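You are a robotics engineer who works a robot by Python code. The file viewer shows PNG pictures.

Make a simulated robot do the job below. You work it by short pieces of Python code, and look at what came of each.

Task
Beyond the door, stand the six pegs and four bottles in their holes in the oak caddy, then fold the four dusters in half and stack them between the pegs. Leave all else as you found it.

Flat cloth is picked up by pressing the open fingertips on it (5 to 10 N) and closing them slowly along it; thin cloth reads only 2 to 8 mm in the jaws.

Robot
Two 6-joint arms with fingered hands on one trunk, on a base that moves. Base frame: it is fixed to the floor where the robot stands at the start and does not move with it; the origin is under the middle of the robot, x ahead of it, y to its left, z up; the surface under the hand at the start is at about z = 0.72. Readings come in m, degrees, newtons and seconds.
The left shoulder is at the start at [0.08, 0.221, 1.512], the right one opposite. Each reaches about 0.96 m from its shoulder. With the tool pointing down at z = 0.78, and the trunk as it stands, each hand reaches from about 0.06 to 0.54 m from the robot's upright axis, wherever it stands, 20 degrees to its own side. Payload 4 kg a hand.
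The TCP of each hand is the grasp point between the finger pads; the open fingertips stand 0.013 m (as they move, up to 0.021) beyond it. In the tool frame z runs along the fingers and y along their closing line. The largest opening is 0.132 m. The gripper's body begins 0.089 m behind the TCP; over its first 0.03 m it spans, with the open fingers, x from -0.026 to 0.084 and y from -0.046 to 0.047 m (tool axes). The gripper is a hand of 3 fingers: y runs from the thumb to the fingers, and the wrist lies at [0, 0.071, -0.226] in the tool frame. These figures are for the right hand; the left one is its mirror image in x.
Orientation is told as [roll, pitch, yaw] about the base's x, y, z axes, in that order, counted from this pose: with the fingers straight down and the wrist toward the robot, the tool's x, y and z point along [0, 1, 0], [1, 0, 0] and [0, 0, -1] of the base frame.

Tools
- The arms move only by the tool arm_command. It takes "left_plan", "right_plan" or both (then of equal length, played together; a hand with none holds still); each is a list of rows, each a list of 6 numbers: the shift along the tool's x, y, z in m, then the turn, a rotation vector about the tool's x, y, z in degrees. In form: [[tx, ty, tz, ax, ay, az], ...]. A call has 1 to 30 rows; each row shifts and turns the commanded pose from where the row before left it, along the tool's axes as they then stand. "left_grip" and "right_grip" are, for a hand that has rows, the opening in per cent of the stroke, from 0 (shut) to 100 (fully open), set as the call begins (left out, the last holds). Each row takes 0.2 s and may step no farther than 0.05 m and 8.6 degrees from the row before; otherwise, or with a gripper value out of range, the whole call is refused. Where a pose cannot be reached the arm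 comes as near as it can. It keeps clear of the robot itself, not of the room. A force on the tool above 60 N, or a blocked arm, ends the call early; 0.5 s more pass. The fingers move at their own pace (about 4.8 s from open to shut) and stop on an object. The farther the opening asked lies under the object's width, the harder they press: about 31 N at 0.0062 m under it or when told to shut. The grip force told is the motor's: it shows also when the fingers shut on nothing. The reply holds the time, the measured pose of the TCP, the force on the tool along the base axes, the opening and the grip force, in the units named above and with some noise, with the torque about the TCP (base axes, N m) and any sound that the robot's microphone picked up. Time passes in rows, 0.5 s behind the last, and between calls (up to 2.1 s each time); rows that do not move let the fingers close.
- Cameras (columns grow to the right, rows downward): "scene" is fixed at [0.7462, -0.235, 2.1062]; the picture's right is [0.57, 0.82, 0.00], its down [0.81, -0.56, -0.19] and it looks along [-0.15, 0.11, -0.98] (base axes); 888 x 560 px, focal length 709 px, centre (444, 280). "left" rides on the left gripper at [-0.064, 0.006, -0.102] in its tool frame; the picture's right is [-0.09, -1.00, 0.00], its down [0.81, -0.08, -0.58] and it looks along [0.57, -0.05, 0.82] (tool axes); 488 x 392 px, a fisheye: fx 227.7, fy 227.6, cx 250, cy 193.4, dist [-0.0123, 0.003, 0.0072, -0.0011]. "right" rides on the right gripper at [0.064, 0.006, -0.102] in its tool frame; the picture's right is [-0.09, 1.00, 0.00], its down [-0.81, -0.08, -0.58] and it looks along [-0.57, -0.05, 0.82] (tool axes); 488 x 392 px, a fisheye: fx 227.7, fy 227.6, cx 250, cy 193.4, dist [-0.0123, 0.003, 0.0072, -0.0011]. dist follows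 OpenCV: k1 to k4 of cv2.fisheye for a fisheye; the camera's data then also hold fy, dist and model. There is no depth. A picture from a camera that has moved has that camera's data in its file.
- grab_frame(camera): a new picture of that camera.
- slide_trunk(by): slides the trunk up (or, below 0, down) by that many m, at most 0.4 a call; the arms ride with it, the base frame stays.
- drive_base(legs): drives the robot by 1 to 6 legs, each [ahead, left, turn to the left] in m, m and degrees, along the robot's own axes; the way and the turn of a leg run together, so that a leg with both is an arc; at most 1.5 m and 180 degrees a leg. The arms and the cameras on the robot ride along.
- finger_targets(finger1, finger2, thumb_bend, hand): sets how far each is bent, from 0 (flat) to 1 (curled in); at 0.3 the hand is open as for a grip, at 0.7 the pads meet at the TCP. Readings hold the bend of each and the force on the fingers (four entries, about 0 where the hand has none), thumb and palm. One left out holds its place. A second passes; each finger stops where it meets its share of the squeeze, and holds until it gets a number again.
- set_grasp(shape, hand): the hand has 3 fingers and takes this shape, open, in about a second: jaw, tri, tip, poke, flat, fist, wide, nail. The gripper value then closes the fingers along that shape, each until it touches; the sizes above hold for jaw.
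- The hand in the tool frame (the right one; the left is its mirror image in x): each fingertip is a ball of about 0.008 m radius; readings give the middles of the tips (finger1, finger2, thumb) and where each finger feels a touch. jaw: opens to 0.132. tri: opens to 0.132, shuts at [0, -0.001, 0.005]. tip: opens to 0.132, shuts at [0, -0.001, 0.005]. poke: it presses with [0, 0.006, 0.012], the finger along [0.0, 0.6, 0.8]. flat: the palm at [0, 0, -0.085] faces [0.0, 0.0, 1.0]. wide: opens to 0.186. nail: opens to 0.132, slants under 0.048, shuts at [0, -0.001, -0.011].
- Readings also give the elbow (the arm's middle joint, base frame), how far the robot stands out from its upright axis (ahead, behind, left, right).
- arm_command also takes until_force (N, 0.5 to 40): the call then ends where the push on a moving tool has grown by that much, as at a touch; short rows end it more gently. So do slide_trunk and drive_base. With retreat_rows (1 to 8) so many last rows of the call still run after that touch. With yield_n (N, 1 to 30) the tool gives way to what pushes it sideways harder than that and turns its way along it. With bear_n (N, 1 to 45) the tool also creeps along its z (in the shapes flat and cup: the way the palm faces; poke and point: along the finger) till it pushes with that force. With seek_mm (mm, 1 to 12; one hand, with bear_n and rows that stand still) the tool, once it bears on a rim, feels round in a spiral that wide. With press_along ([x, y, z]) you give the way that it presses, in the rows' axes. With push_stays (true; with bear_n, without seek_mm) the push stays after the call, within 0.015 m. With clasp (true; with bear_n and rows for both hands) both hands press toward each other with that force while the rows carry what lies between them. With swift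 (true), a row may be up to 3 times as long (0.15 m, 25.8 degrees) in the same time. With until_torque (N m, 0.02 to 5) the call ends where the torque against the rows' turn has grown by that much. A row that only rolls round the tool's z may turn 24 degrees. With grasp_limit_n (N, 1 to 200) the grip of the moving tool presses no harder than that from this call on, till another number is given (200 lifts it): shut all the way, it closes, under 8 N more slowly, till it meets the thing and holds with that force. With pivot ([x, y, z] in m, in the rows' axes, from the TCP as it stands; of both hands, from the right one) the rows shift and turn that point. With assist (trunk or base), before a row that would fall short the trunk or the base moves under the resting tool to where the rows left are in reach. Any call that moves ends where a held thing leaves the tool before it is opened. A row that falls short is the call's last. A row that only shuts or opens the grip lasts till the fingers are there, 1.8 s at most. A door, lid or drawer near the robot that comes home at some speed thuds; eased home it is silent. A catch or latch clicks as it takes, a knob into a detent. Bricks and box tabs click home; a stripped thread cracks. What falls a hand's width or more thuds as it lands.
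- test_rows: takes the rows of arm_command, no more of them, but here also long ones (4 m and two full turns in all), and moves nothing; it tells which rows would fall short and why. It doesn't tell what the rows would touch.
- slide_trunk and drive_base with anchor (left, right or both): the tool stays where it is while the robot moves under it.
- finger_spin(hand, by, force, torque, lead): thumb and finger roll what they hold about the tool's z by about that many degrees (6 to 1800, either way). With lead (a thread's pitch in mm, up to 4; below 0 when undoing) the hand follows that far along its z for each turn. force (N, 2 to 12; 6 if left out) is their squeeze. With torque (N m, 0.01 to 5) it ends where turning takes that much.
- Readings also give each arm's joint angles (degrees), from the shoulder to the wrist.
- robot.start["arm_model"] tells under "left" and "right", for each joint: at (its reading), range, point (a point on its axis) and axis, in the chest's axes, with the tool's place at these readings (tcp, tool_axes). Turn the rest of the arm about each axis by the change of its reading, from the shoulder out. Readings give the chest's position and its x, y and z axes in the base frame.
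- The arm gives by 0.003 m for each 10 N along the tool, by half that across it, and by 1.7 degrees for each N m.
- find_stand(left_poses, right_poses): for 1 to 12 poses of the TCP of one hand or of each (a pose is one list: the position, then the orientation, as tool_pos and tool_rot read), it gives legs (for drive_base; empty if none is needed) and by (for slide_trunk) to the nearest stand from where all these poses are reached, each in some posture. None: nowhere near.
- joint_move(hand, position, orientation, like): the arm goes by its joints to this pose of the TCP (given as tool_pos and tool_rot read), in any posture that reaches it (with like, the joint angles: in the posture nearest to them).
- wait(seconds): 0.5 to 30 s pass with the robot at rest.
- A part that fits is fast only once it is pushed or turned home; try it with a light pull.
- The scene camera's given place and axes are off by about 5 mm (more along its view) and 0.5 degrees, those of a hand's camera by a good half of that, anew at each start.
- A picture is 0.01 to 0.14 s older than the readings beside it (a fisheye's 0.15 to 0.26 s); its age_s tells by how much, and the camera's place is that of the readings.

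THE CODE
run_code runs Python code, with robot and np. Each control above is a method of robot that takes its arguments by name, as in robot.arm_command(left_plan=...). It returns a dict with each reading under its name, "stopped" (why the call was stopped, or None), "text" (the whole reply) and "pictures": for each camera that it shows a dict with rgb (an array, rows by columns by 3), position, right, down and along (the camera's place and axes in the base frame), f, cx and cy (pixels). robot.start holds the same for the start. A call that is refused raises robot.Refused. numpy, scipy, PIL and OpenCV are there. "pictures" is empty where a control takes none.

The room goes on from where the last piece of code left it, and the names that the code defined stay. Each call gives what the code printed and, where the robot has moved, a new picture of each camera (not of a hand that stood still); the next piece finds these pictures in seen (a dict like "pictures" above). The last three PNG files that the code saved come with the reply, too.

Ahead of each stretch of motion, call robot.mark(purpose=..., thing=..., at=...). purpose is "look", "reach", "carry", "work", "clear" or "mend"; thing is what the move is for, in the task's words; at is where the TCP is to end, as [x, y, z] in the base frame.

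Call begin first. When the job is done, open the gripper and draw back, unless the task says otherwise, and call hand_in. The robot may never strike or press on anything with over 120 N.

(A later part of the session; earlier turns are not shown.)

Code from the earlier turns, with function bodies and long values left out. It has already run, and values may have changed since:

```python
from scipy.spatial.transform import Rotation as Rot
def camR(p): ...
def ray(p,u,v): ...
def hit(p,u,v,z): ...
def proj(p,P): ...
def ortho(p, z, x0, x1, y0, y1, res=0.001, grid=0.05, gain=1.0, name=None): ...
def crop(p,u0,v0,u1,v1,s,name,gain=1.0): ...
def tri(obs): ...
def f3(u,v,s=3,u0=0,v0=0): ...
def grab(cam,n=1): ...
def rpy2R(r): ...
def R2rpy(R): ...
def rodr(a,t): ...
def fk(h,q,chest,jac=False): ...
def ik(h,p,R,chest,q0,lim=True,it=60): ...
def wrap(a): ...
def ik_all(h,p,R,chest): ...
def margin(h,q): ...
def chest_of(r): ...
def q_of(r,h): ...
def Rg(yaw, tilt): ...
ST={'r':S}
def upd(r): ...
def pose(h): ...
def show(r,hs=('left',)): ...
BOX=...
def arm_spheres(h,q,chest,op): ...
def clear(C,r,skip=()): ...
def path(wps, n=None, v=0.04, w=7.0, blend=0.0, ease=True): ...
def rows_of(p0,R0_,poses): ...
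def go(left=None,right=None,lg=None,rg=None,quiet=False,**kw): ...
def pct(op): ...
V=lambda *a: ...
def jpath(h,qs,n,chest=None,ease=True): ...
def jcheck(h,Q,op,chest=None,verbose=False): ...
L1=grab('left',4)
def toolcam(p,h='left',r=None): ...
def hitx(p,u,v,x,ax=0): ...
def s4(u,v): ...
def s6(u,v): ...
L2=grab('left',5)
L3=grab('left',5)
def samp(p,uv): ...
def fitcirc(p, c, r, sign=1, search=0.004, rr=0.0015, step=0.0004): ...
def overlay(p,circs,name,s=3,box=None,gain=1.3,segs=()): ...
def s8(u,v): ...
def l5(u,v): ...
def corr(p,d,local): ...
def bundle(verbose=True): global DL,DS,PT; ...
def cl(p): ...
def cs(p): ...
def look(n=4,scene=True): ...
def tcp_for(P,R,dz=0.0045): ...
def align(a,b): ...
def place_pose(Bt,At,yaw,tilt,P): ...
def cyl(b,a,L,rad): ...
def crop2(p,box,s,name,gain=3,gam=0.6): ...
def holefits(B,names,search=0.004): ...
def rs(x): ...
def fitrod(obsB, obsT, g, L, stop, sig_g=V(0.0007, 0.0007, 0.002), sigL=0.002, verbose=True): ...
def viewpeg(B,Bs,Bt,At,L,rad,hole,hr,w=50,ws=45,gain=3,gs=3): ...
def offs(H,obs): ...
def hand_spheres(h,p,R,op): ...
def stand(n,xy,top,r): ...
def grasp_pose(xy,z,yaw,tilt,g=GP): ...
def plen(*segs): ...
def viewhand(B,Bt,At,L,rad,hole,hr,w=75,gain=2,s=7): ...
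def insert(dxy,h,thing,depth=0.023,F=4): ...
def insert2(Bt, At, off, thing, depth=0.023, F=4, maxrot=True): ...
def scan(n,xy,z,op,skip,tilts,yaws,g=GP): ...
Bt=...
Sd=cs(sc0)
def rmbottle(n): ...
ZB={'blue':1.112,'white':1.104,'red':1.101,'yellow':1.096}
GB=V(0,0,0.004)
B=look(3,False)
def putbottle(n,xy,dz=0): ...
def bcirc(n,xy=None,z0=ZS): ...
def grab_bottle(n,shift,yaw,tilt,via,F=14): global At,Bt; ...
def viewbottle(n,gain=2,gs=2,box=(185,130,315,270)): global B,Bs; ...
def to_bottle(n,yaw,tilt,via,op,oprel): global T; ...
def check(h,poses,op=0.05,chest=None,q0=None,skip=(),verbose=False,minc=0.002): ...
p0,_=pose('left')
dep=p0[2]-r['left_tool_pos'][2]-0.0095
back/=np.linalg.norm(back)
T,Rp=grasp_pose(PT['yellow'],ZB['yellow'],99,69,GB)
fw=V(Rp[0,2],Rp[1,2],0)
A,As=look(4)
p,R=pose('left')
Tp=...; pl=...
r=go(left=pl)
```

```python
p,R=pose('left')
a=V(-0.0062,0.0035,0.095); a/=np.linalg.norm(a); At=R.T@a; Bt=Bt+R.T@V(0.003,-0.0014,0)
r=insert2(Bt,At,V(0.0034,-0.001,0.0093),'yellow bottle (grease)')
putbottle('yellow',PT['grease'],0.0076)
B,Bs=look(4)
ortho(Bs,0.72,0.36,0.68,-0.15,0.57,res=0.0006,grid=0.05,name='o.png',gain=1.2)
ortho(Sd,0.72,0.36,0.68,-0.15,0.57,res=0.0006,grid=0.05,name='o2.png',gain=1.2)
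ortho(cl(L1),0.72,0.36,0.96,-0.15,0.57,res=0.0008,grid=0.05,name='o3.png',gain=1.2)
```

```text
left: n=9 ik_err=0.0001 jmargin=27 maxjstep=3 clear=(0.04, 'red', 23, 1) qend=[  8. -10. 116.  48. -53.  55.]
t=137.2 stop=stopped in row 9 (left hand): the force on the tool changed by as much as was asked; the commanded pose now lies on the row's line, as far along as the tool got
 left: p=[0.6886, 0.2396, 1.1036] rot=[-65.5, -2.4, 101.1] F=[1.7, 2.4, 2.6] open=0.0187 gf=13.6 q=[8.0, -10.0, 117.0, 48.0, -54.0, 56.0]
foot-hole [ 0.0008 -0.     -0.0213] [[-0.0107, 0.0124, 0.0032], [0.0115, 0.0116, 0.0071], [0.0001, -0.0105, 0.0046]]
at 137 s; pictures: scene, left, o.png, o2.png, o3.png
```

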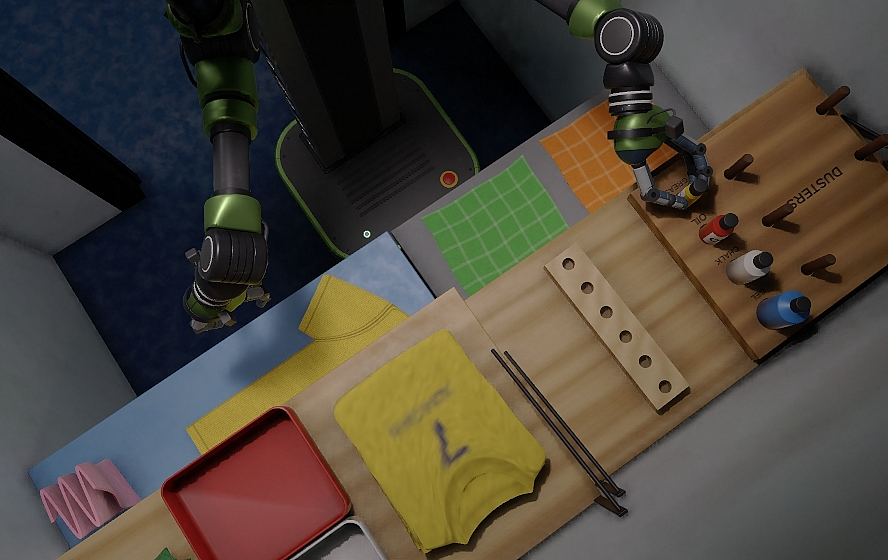

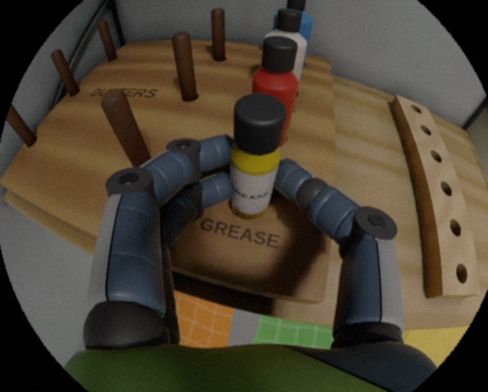

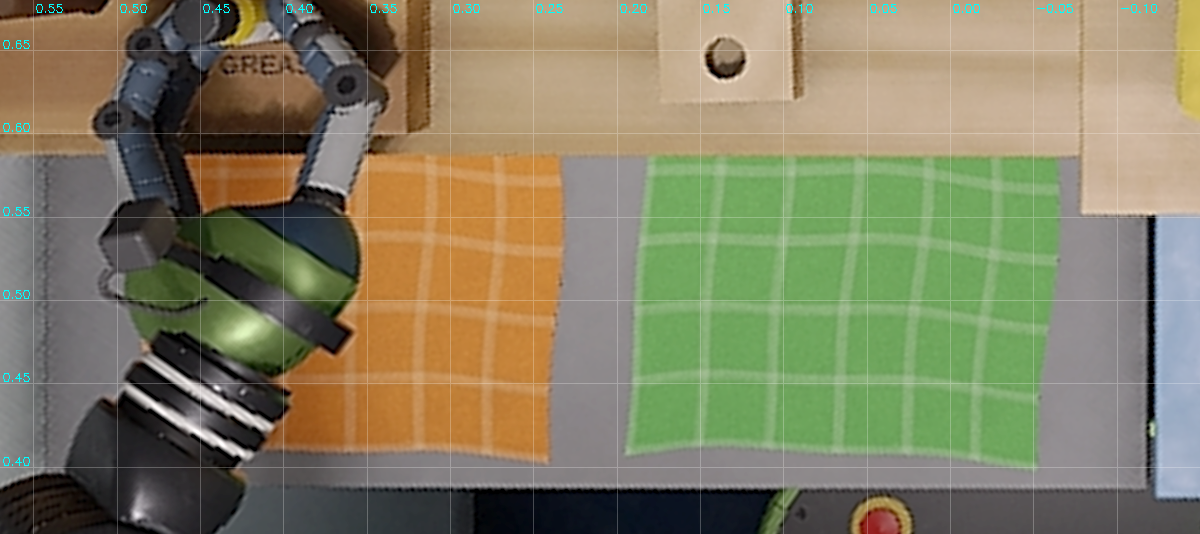

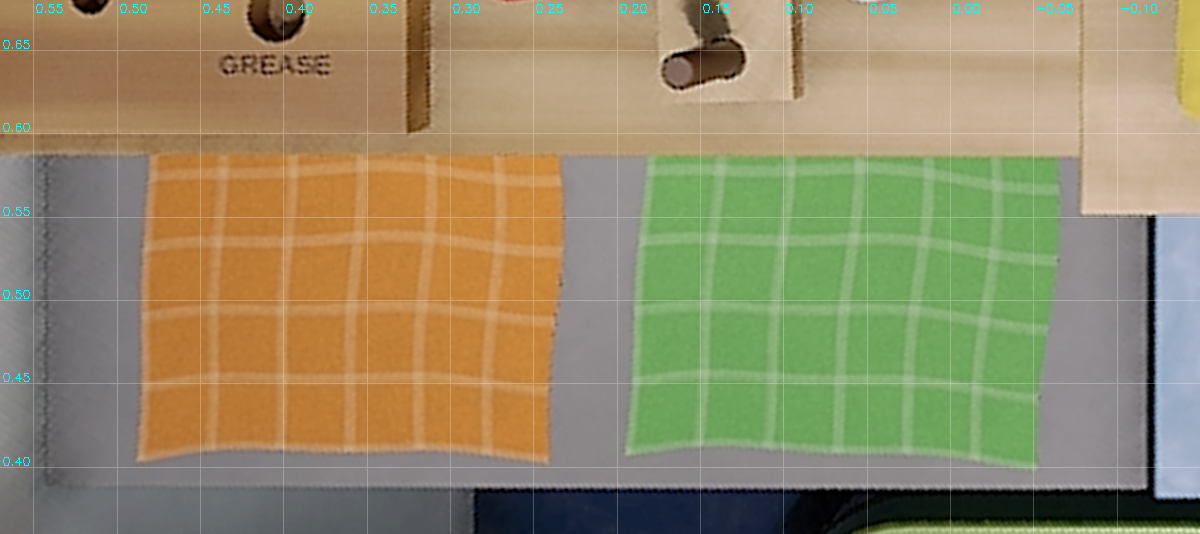

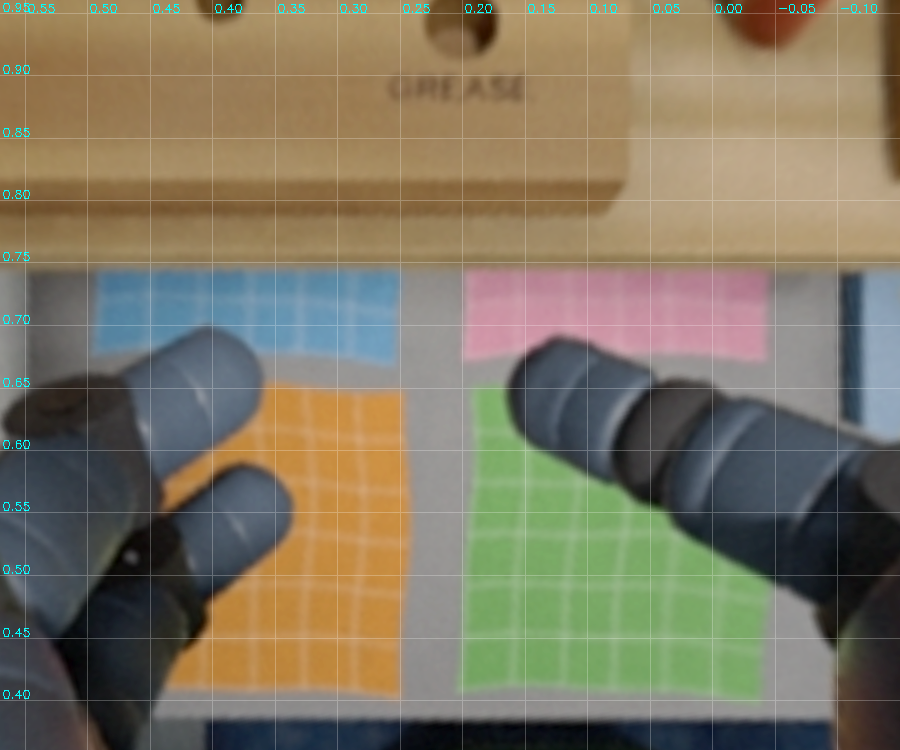

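```python
def o2px(u,v,cam,z=0.72,x1=0.68,y1=0.57,res=0.0006): return proj(cam,V(x1-v*res,y1-u*res,z))
C1=cl(L1);C2=cl(L2);C3=cl(L3)
print('green nl',tri([(Sd,*o2px(626,455,Sd)),(C1,*f3(766,757)),(C2,*f3(744,840)),(C3,*f3(531,871))]))
print('green nr',tri([(Sd,*o2px(1037,468,Sd)),(C1,*f3(998,810)),(C2,*f3(975,888)),(C3,*f3(802,903))]))
print('orange nr',tri([(Sd,*o2px(549,463,Sd)),(C1,*f3(715,749)),(C2,*f3(692,833))]))
print('green fl',tri([(C1,*f3(839,504)),(C2,*f3(818,589)),(C3,*f3(559,651))]))
def Rd(yaw,pitch=0):
    # tool down, closing line at azimuth yaw, pitched about tool x so the fingers point toward -y_tool
    return rpy2R([0,0,yaw])@Rot.from_rotvec([np.radians(pitch),0,0]).as_matrix()
print(Rd(180,30).round(2))
def qstr(h,P,R,ch,flip=0):
    s=ik_all(h,V(*P),R,ch)
    if not s: return '--'
    q=s[flip]; return '/'.join(f'{x:.0f}' for x in q)+('' if margin(h,q)>3 else '!')
for by,cz in((0,1.30),(0.08,1.36),(0.12,1.40)):
    ch=(V(0.085,by,cz),np.eye(3)); print('ORANGE',by,cz)
    for P in((0.53,0.733),(0.56,0.88),(0.46,0.74)):
        print('  L',qstr('left',(P[0],0.445,P[1]),Rd(180),ch),' R',qstr('right',(P[0],0.283,P[1]),Rd(180),ch,1))
    print('  2nd',qstr('left',(0.5,0.44,0.733),Rd(90),ch),qstr('left',(0.5,0.42,1.0),Rd(120),ch),'drag',qstr('left',(0.72,0.37,0.733),Rd(170),ch),'place',qstr('left',(0.9,0.417,1.31),Rd(175,35),ch),qstr('left',(0.8,0.417,1.2),Rd(175,25),ch),qstr('left',(0.71,0.417,1.09),Rd(175,0),ch))
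for by,cz in((-0.12,1.36),(-0.12,1.42)):
    ch=(V(0.085,by,cz),np.eye(3)); print('GREEN',by,cz)
    for P in((0.53,0.733),(0.56,0.88),(0.46,0.74)):
        print('  L',qstr('left',(P[0],0.155,P[1]),Rd(178),ch),' R',qstr('right',(P[0],-0.01,P[1]),Rd(180),ch,1))
    print('  2nd',qstr('left',(0.5,0.15,0.733),Rd(90),ch),qstr('left',(0.5,0.25,1.0),Rd(120),ch),'drag',qstr('left',(0.72,0.08,0.733),Rd(165),ch),'place',qstr('left',(0.9,0.417,1.31),Rd(175,35),ch),qstr('left',(0.8,0.417,1.2),Rd(175,25),ch),qstr('left',(0.71,0.417,1.09),Rd(175,0),ch))
```

```text
green nl (array([0.40483309, 0.19972315, 0.70677137]), [array([0.8, 0.1]), array([-0.1, -0. ]), array([-0.2, -0.2]), array([0.7, 0.7])])
green nr (array([ 0.39498731, -0.04809583,  0.70002051]), [array([ 0.8, -0.1]), array([-0.1,  0.7]), array([-0.2, -0.4]), array([ 0.7, -0. ])])
orange nr (array([0.39845964, 0.24746438, 0.70114164]), [array([0.4, 0.2]), array([-0.2,  0.5]), array([ 0.3, -0.1])])
green fl (array([0.6345612 , 0.18872241, 0.74597596]), [array([1.5, 3.8]), array([1. , 5.6]), array([-4.4, -9.6])])
[[-0.   -0.87  0.5 ]
 [-1.    0.   -0.  ]
 [ 0.   -0.5  -0.87]]
ORANGE 0 1.3
  L 37/-1/103/24/-70/141  R -59/35/53/144/69/67
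  L 34/9/117/21/-91/153  R -57/39/70/147/85/53
  L 44/-9/113/28/-74/135  R -66/28/65/143/77/69
  2nd 41/10/90/35/-123/63! 40/22/124/62/-134/129! drag 18/21/74/20/-61/147 place 21/68/76/26/-73/165 23/52/98/26/-88/166 23/44/100/18/-107/164
ORANGE 0.08 1.36
  L 26/-8/100/19/-57/149  R -55/23/62/144/64/65
  L 24/-0/117/15/-80/159  R -52/26/82/149/82/50
  L 32/-17/109/23/-59/142  R -62/16/73/143/71/68
  2nd 32/2/89/36/-111/66 31/9/129/52/-125/125! drag 9/19/68/16/-49/154 place 13/58/86/19/-72/169 15/42/105/18/-84/169! 14/35/105/12/-102/168
ORANGE 0.12 1.4
  L 19/-9/95/16/-48/154  R -52/18/61/144/58/66
  L 17/-4/115/12/-72/163  R -49/20/84/150/77/49
  L 24/-19/104/20/-49/147  R -59/11/73/143/66/69
  2nd 27/0/85/36/-103/66 25/2/129/46/-118/123! drag 5/20/60/14/-41/158 place 9/53/90/15/-69/171! 10/37/107/14/-80/171! 10/30/106/9/-97/170!
GREEN -0.12 1.36
  L 11/-12/104/10/-53/164  R -48/10/80/148/64/56
  L 10/-4/121/8/-78/169!  R -45/15/98/153/83/41
  L 14/-23/113/13/-53/160  R -55/3/90/146/71/61
  2nd 19/-4/96/39/-104/76 35/11/126/53/-127/123! drag -0/18/69/12/-49/160 place 31/68/63/38/-66/151 34/51/85/36/-79/153 34/45/86/24/-97/151
GREEN -0.12 1.42
  L 11/-10/92/12/-43/162  R -48/12/67/145/55/63
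  L 10/-7/113/8/-68/168  R -45/13/90/152/75/46
  L 14/-21/102/15/-43/157  R -55/4/78/143/62/67
  2nd 19/-2/84/37/-96/70 35/5/122/48/-120/113! drag -0/21/54/16/-37/156 place 31/62/65/40/-62/148 34/46/84/37/-75/150 34/40/84/24/-91/148
at 137 s; pictures: none, as the robot has not moved
```

```python
BOX['table']=([0.383,-0.95,0.0],[0.95,0.55,0.70]); BOX['shelf']=([0.624,-0.112,1.012],[0.95,0.556,1.043])
def inter(ql,qr,ch=None,op=0.07):
    ch=ch or chest_of(ST['r']); m=9
    for a,b in zip(ql,qr):
        C,r=arm_spheres('left',a,ch,op); D,s=arm_spheres('right',b,ch,op)
        m=min(m,(np.linalg.norm(C[:,None]-D[None],axis=2)-r[:,None]-s[None]).min())
    print('between arms',round(m,3)); return m
p,R=pose('left'); back=-V(R[0,2],R[1,2],0); back/=np.linalg.norm(back)
pl=[(p,R),(p,R)]+path([(p,R),(p+back*0.045+V(0,0,0.012),R),(V(0.565,0.25,1.07),Rg(125,45)),(V(0.53,0.27,0.97),Rg(160,15)),(V(0.53,0.275,0.89),Rd(177))],v=0.04,w=7.5,blend=0.8)
ql=check('left',pl,0.05)
pr=path([pose('right'),(V(0.46,-0.2,0.91),Rd(140)),(V(0.53,0.11,0.89),Rd(180))],n=len(pl),blend=1.0)
qr=check('right',pr,0.07); inter(ql,qr)
t=robot.test_rows(left_plan=rows_of(*pose('left'),pl),right_plan=rows_of(*pose('right'),pr))['text']; print(t)
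```

```text
left: n=18 ik_err=0.0000 jmargin=9 maxjstep=12 clear=(0.011, 'yellow', 15, 0) qend=[ 11. -12. 105.  11. -54. 163.]
right: n=18 ik_err=0.0000 jmargin=16 maxjstep=6 clear=(0.047, 'shelf', 25, 17) qend=[-48.  10.  81. 148.  65.  55.]
between arms 0.063
every row is in reach
left fingertips at the last pose, as now bent (base frame): [[0.512, 0.289, 0.885], [0.512, 0.265, 0.885], [0.546, 0.275, 0.886]]
right fingertips at the last pose, as now bent (base frame): [[0.492, 0.098, 0.885], [0.492, 0.122, 0.885], [0.569, 0.11, 0.887]]
at 137 s; pictures: scene
```

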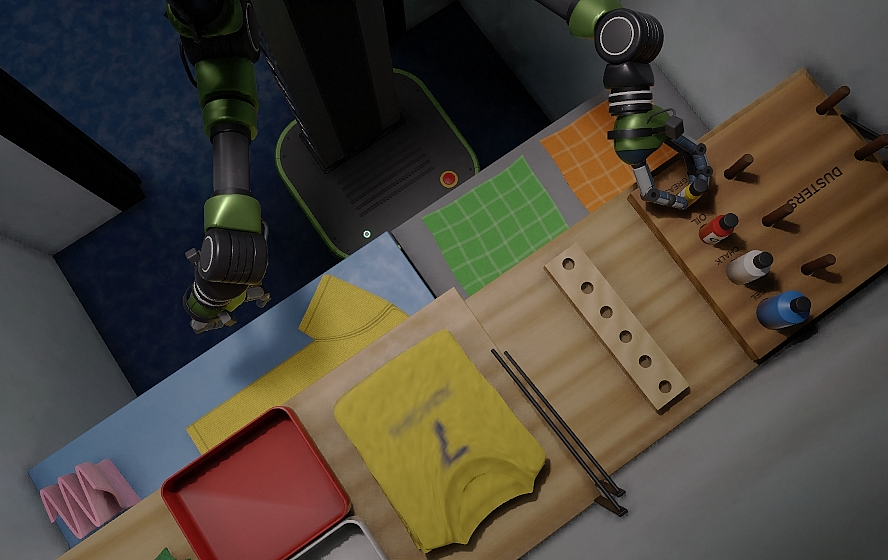

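```python
robot.mark(purpose='reach',thing='green duster',at=[0.53,0.155,0.80])
go(left=pl,right=pr,lg=pct(0.07),rg=pct(0.07))
r=upd(robot.drive_base(legs=[[0.0,-0.12,0.0]])); show(r,('left','right'))
r=upd(robot.slide_trunk(by=-0.09)); show(r,('left','right')); print(r['robot x, y, heading'],r['chest position'])
A=look(4,False); Rr=grab('right',4)
ortho(A,0.702,0.36,0.96,-0.15,0.57,res=0.0008,grid=0.05,name='o.png',gain=1.5)
ortho(Rr,0.702,0.36,0.96,-0.15,0.57,res=0.0008,grid=0.05,name='o2.png',gain=1.5)
```

```text
t=141.4 stop=None
 left: p=[0.5296, 0.2772, 0.8895] rot=[-0.5, -0.1, 176.8] F=[0.7, 0.3, -0.6] open=0.069 gf=0.1 q=[11.0, -13.0, 106.0, 11.0, -54.0, 162.0]
 right: p=[0.5299, 0.1108, 0.8906] rot=[0.0, 0.1, 179.8] F=[-0.5, -0.6, 0.2] open=0.0686 gf=0.0 q=[-49.0, 10.0, 82.0, 148.0, 66.0, 56.0]
t=143.6 stop=None
 left: p=[0.5297, 0.1566, 0.8894] rot=[-0.1, 0.0, 176.7] F=[1.0, 1.4, -1.2] open=0.069 gf=0.1 q=[12.0, -13.0, 106.0, 11.0, -54.0, 162.0]
 right: p=[0.5294, -0.0093, 0.8901] rot=[0.0, 0.1, 179.6] F=[-0.2, 0.2, 0.2] open=0.0686 gf=0.1 q=[-49.0, 10.0, 82.0, 148.0, 66.0, 56.0]
t=145.2 stop=None
 left: p=[0.5298, 0.1555, 0.8006] rot=[-0.2, 0.0, 176.7] F=[1.0, 1.2, 0.2] open=0.069 gf=0.0 q=[12.0, -13.0, 106.0, 11.0, -54.0, 162.0]
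 right: p=[0.5295, -0.0104, 0.8011] rot=[-0.1, 0.2, 179.6] F=[-0.7, 0.1, 0.0] open=0.0686 gf=0.0 q=[-49.0, 9.0, 82.0, 148.0, 66.0, 56.0]
[0.0837, -0.1239, -0.3] [0.0869, -0.1197, 1.4213]
at 145 s; pictures: scene, right, left, o.png, o2.png
```

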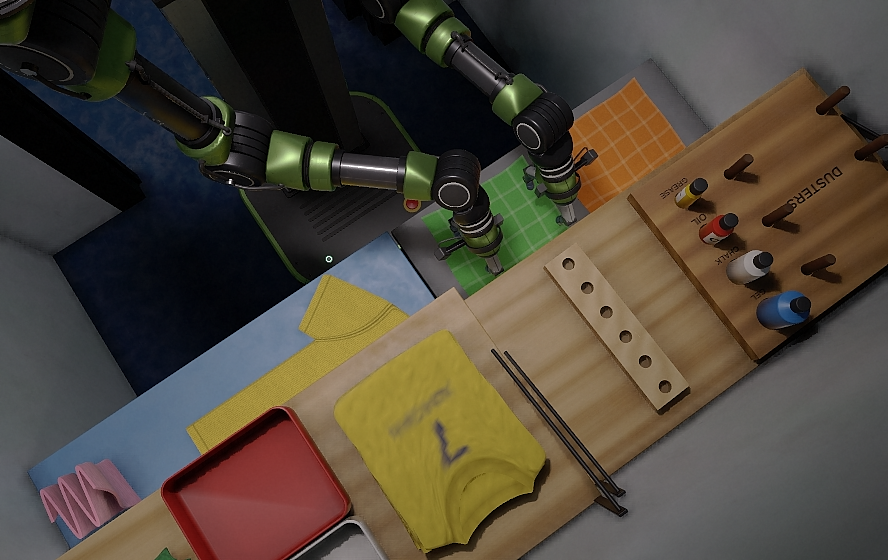

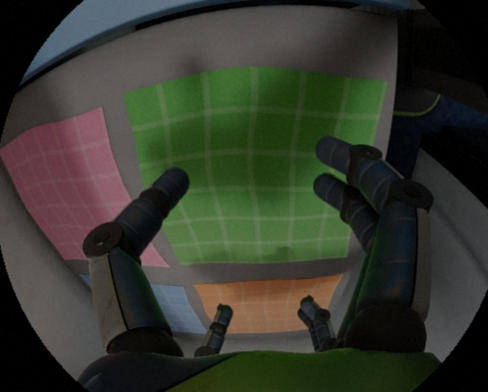

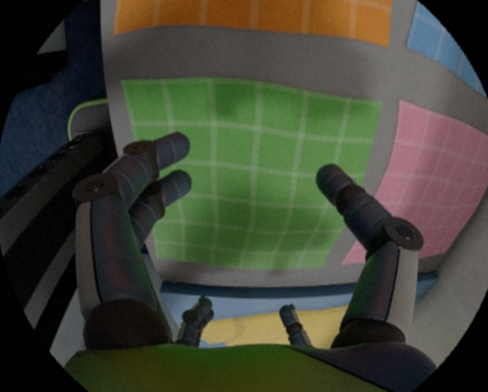

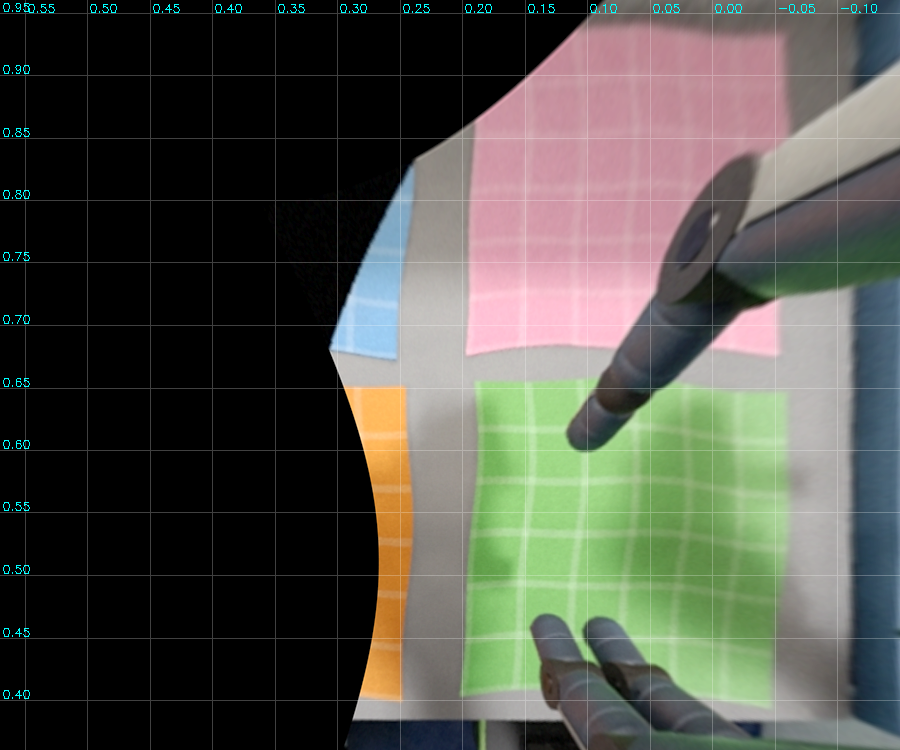

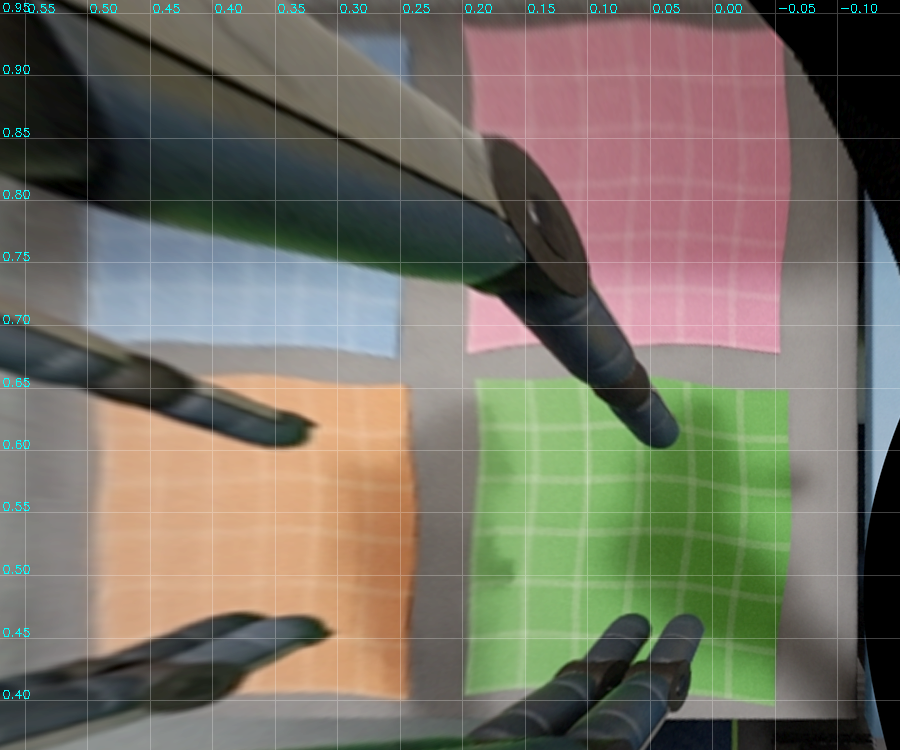

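```python
Z6=[0]*6
pl=path([pose('left'),(V(0.532,0.150,0.7185),Rd(177))],v=0.03); pr=path([pose('right'),(V(0.527,-0.012,0.7185),Rd(179))],n=len(pl))
check('left',pl,0.07,skip=['table']);check('right',pr,0.07,skip=['table'])
robot.mark(purpose='reach',thing='green duster',at=[0.532,0.15,0.714])
go(left=pl,right=pr)
robot.mark(purpose='work',thing='green duster (pinch the middle line)',at=[0.532,0.15,0.714])
r=upd(robot.arm_command(left_plan=[Z6]*4,right_plan=[Z6]*4,bear_n=7)); show(r,('left','right')); print(r['left_finger forces'],r['right_finger forces'])
```

```text
left: n=4 ik_err=0.0000 jmargin=10 maxjstep=6 clear=(0.093, 'shelf', 25, 0) qend=[ 10. -10.  89.  13. -41. 160.]
right: n=4 ik_err=0.0000 jmargin=17 maxjstep=6 clear=(0.093, 'shelf', 25, 0) qend=[-49.  13.  63. 143.  54.  66.]
t=146.9 stop=None
 left: p=[0.5311, 0.1498, 0.7174] rot=[-0.2, 0.0, 176.7] F=[1.3, 1.5, -1.4] open=0.069 gf=0.0 q=[10.0, -10.0, 90.0, 13.0, -41.0, 159.0]
 right: p=[0.5268, -0.0123, 0.7179] rot=[0.0, 0.0, 179.1] F=[-0.3, -0.1, -0.1] open=0.0686 gf=0.0 q=[-49.0, 12.0, 64.0, 143.0, 54.0, 66.0]
t=148.4 stop=None
 left: p=[0.5322, 0.1495, 0.7143] rot=[-0.2, -0.4, 177.0] F=[0.8, 3.5, 9.6] open=0.0702 gf=0.1 q=[10.0, -10.0, 88.0, 13.0, -40.0, 160.0]
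 right: p=[0.5276, -0.0126, 0.7147] rot=[0.0, -0.3, 179.2] F=[-0.5, -1.5, 9.4] open=0.0694 gf=0.1 q=[-48.0, 13.0, 62.0, 143.0, 53.0, 66.0]
[0.0, 0.1, 0.0, 0.0, 0.0, 0.1] [0.1, 0.0, 0.1, 0.0, 0.0, 0.1]
at 148 s; pictures: scene, right, left
```

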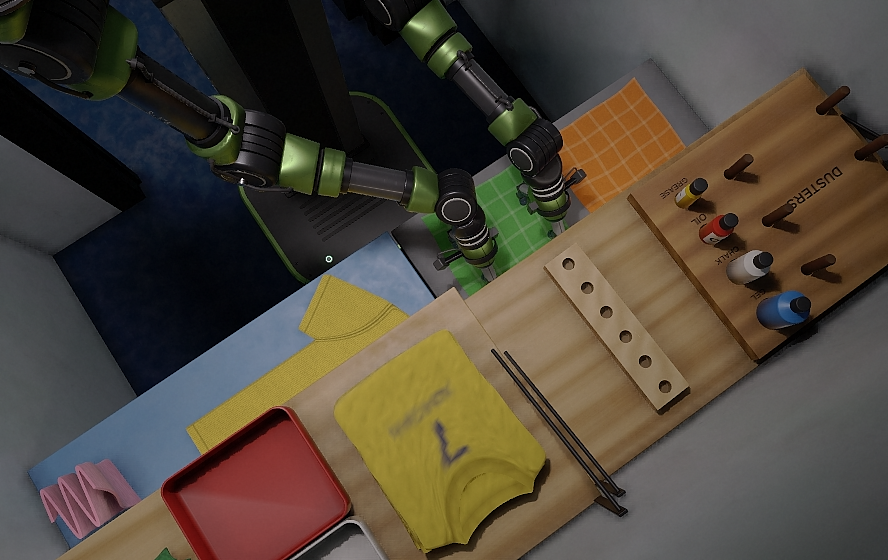

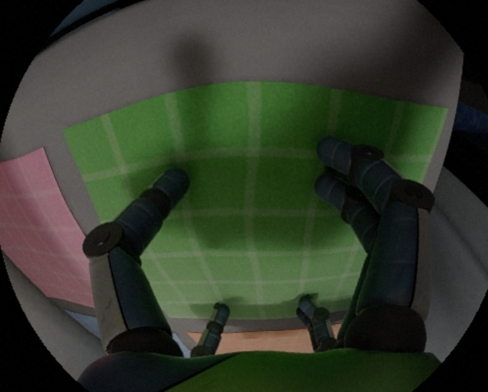

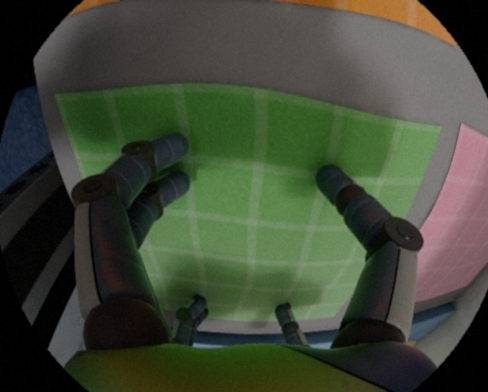

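```python
r=upd(robot.arm_command(left_plan=[Z6]*14,right_plan=[Z6]*14,bear_n=7,left_grip=0,right_grip=0,grasp_limit_n=25)); show(r,('left','right'))
for h in('left','right'): print(r[h+'_finger forces'],r[h+'_fingertips'],r.get(h+'_touch'))
A=look(3,False); Rr=grab('right',3)
crop2(A,(0,0,488,392),2,'c1.png',2,0.8); crop2(Rr,(0,0,488,392),2,'c2.png',2.5,0.8)
```

```text
t=155.6 stop=None
 left: p=[0.5299, 0.149, 0.7135] rot=[0.1, -0.5, 176.9] F=[-3.5, 1.5, 5.9] open=0.0144 gf=25.0 q=[10.0, -10.0, 88.0, 13.0, -40.0, 160.0]
 right: p=[0.528, -0.0116, 0.7138] rot=[-0.2, 0.3, 179.1] F=[1.5, 0.3, 7.1] open=0.0066 gf=25.1 q=[-49.0, 13.0, 62.0, 142.0, 53.0, 67.0]
[0.1, 0.0, 0.0, 0.1, 0.1, 0.0] [[-0.0122, 0.026, 0.004], [0.0119, 0.0286, 0.0039], [-0.0003, 0.0141, -0.0066]] None
[0.0, 0.0, 0.0, 0.0, 0.1, 0.1] [[0.0118, 0.011, 0.0032], [-0.0115, 0.0089, 0.0033], [-0.0008, 0.002, -0.001]] None
at 156 s; pictures: scene, right, left, c1.png, c2.png
```

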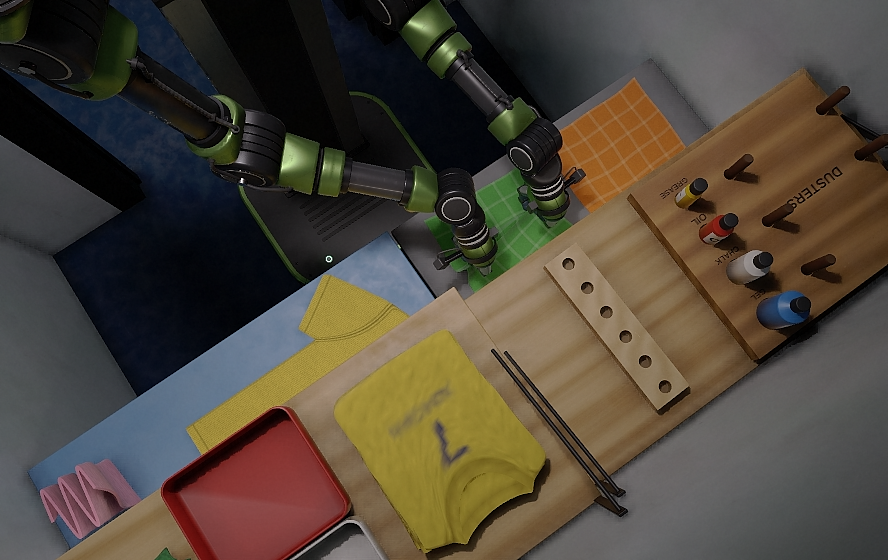

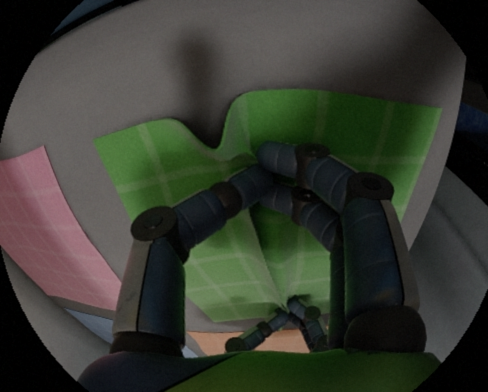

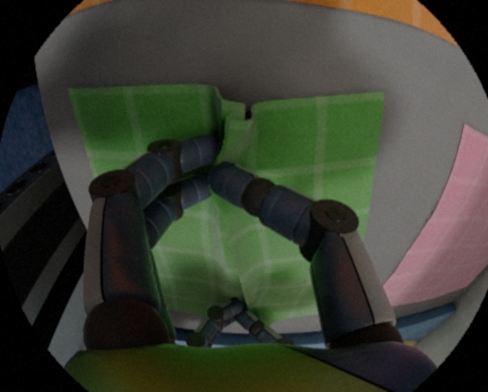

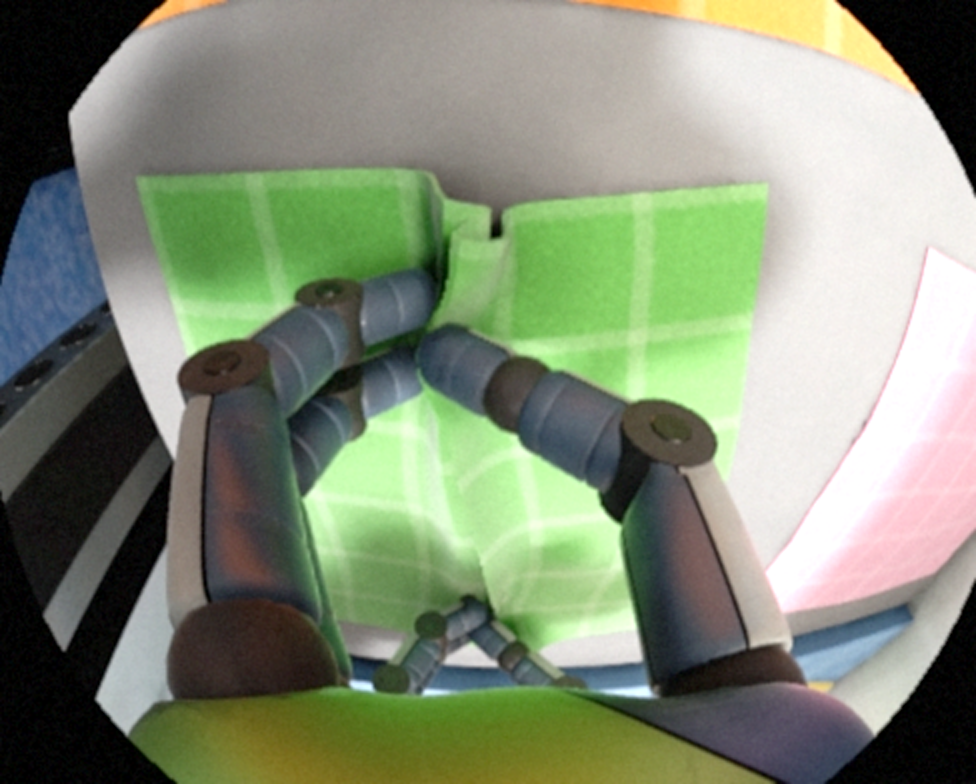

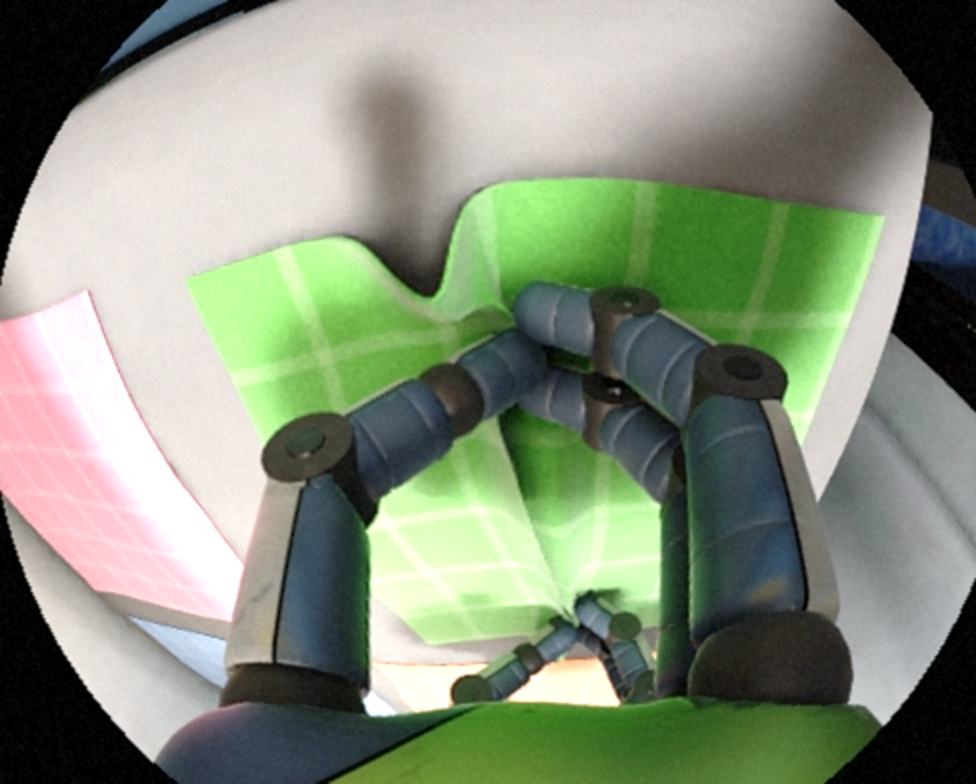

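```python
pL,RL=pose('left'); pR,RR=pose('right')
pl=path([(pL,RL),(pL+V(0.006,-0.001,0.03),RL),(V(0.562,0.147,0.835),RL)],v=0.022,blend=0.7)
pr=path([(pR,RR),(pR+V(0.002,0.001,0.03),RR),(V(0.549,-0.010,0.835),RR)],n=len(pl),blend=0.7)
check('left',pl,0.01,skip=['table']);check('right',pr,0.01,skip=['table'])
robot.mark(purpose='work',thing='green duster (fold)',at=[0.562,0.147,0.835])
r=go(left=pl,right=pr)
for h in('left','right'): print(r[h+'_fingertips'])
A,As=look(3); Rr=grab('right',3)
crop2(A,(0,0,488,392),2,'c1.png',2,0.8); crop2(Rr,(0,0,488,392),2,'c2.png',2.5,0.8); crop2(As,(400,120,620,320),4,'c3.png',1.6,0.8)
```

```text
left: n=7 ik_err=0.0000 jmargin=5 maxjstep=4 clear=(0.035, 'shelf', 25, 6) qend=[  9.  -7. 106.   8. -60. 167.]
right: n=7 ik_err=0.0000 jmargin=14 maxjstep=5 clear=(0.045, 'shelf', 25, 6) qend=[-47.  12.  84. 150.  69.  52.]
t=157.5 stop=None
 left: p=[0.5627, 0.1472, 0.8335] rot=[0.1, 0.0, 177.0] F=[0.2, 1.5, -2.1] open=0.0133 gf=25.4 q=[9.0, -8.0, 107.0, 9.0, -60.0, 166.0]
 right: p=[0.549, -0.0112, 0.8301] rot=[0.1, 0.0, 179.1] F=[-0.1, 0.3, -0.6] open=0.0039 gf=25.3 q=[-47.0, 11.0, 84.0, 149.0, 69.0, 52.0]
[[-0.0118, 0.0264, 0.0042], [0.0123, 0.0265, 0.0038], [0.0003, 0.0143, -0.0052]]
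[[0.0117, 0.0092, 0.0017], [-0.0117, 0.008, 0.002], [-0.0004, 0.0035, -0.0018]]
at 158 s; pictures: scene, right, left, c1.png, c2.png, c3.png
```

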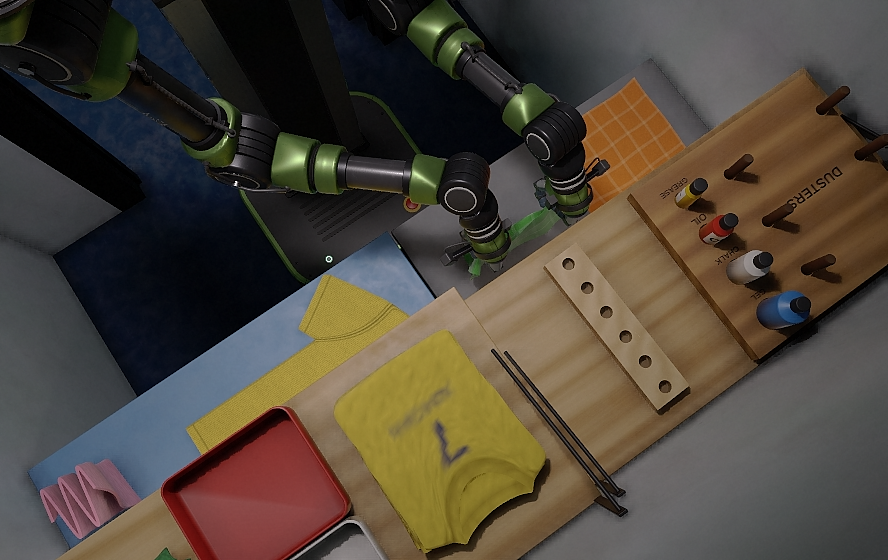

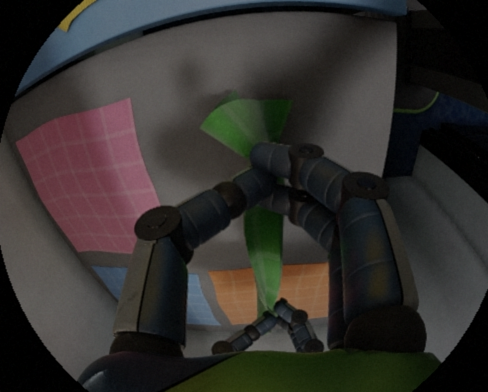

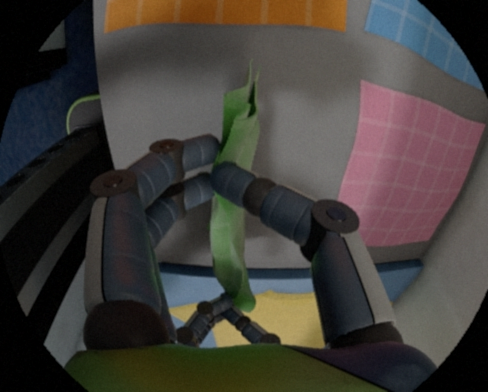

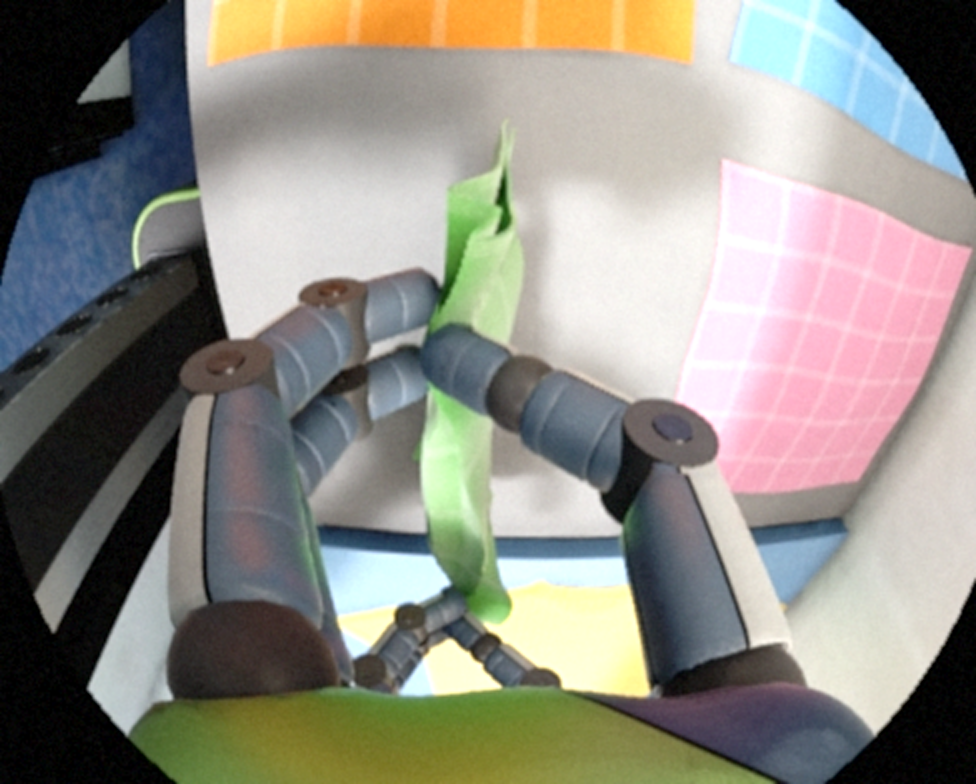

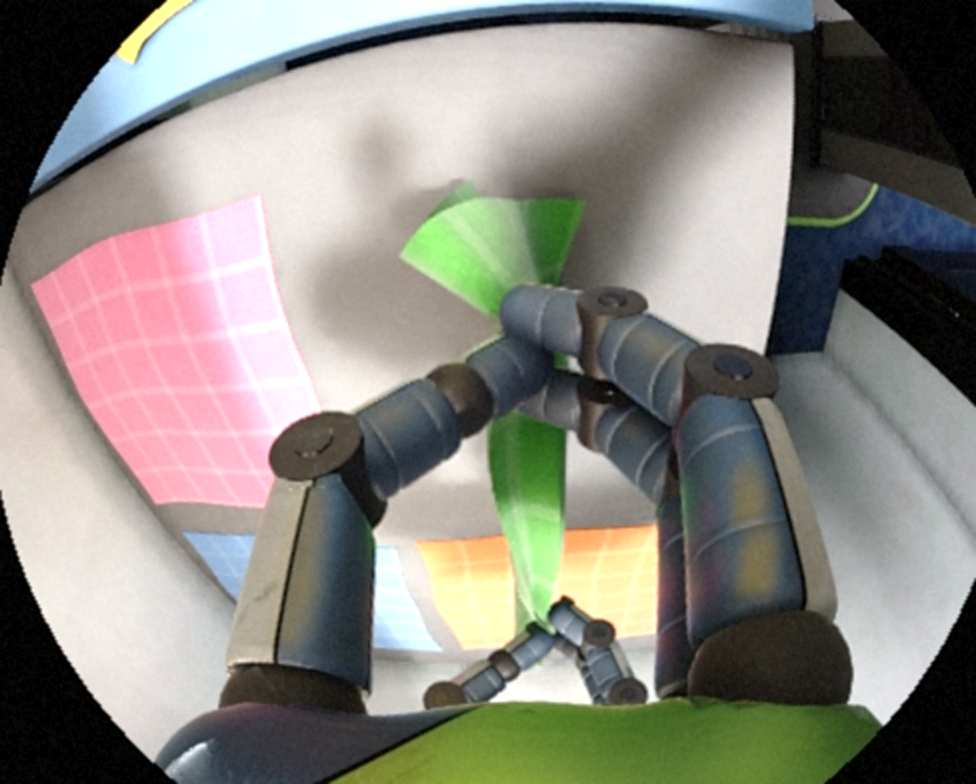

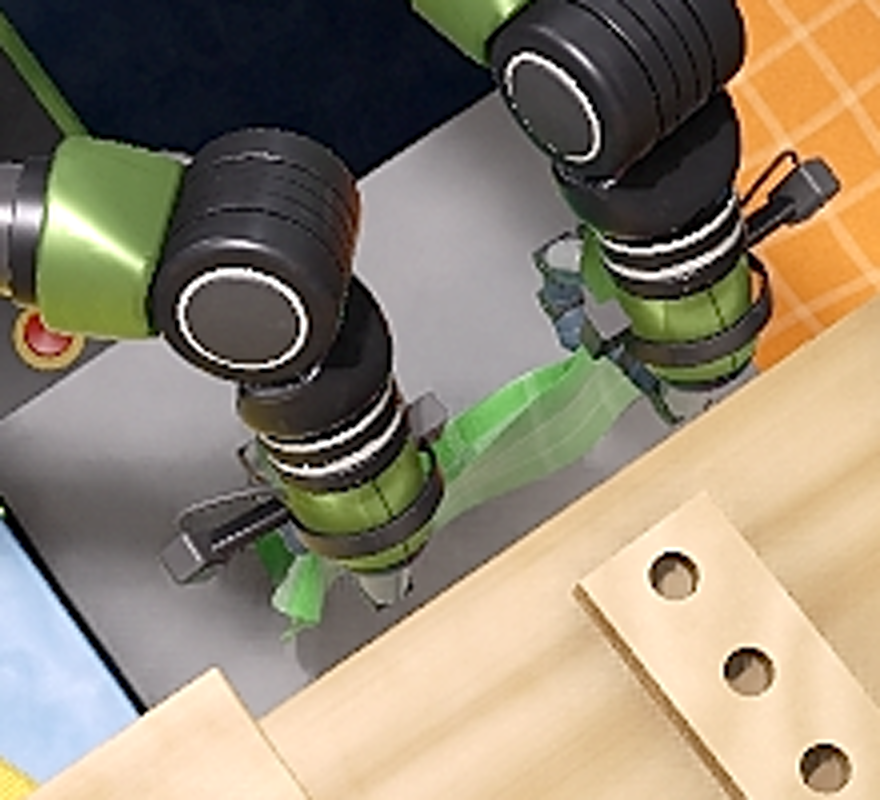

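```python
pL,RL=pose('left'); pR,RR=pose('right')
def lay2(d):
    return [(V(*x),) for x in d]
steps=[(0,0),(-0.008,-0.02),(-0.10,-0.098),(-0.112,-0.104)]
pl=path([(pL+V(dx,0,dz),RL) for dx,dz in steps],v=0.016,blend=0.7)
pr=path([(pR+V(dx,0,dz+0.003*(dz<0)),RR) for dx,dz in steps],n=len(pl),blend=0.7)
check('left',pl,0.01,skip=['table']);check('right',pr,0.01,skip=['table'])
print(robot.test_rows(left_plan=rows_of(pL,RL,pl),right_plan=rows_of(pR,RR,pr))['text'][:200])
robot.mark(purpose='work',thing='green duster (lay it down folded)',at=pl[-1][0].round(3).tolist())
r=go(left=pl,right=pr)
A,As=look(3); Rr=grab('right',3)
crop2(A,(0,0,488,392),2,'c1.png',2,0.8); crop2(Rr,(0,0,488,392),2,'c2.png',2.5,0.8); crop2(As,(400,120,620,320),4,'c3.png',1.6,0.8)
```

```text
left: n=11 ik_err=0.0001 jmargin=6 maxjstep=2 clear=(0.043, 'shelf', 25, 0) qend=[ 13. -22. 101.  16. -41. 156.]
right: n=11 ik_err=0.0001 jmargin=15 maxjstep=2 clear=(0.055, 'shelf', 25, 0) qend=[-59.   3.  77. 142.  63.  72.]
every row is in reach
left fingertips at the last pose, as now bent (base frame): [[0.425, 0.161, 0.725], [0.423, 0.137, 0.725], [0.436, 0.148, 0.734]]
right fingertips at the last pose, as now bent (
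t=161.4 stop=None
 left: p=[0.4502, 0.1471, 0.7292] rot=[0.1, 0.0, 177.0] F=[1.3, 1.3, -1.2] open=0.0133 gf=24.9 q=[14.0, -22.0, 101.0, 16.0, -41.0, 155.0]
 right: p=[0.4362, -0.0115, 0.7292] rot=[0.1, 0.1, 179.1] F=[-0.2, 0.1, -0.1] open=0.0039 gf=24.6 q=[-59.0, 3.0, 78.0, 142.0, 64.0, 72.0]
at 161 s; pictures: scene, right, left, c1.png, c2.png, c3.png
```

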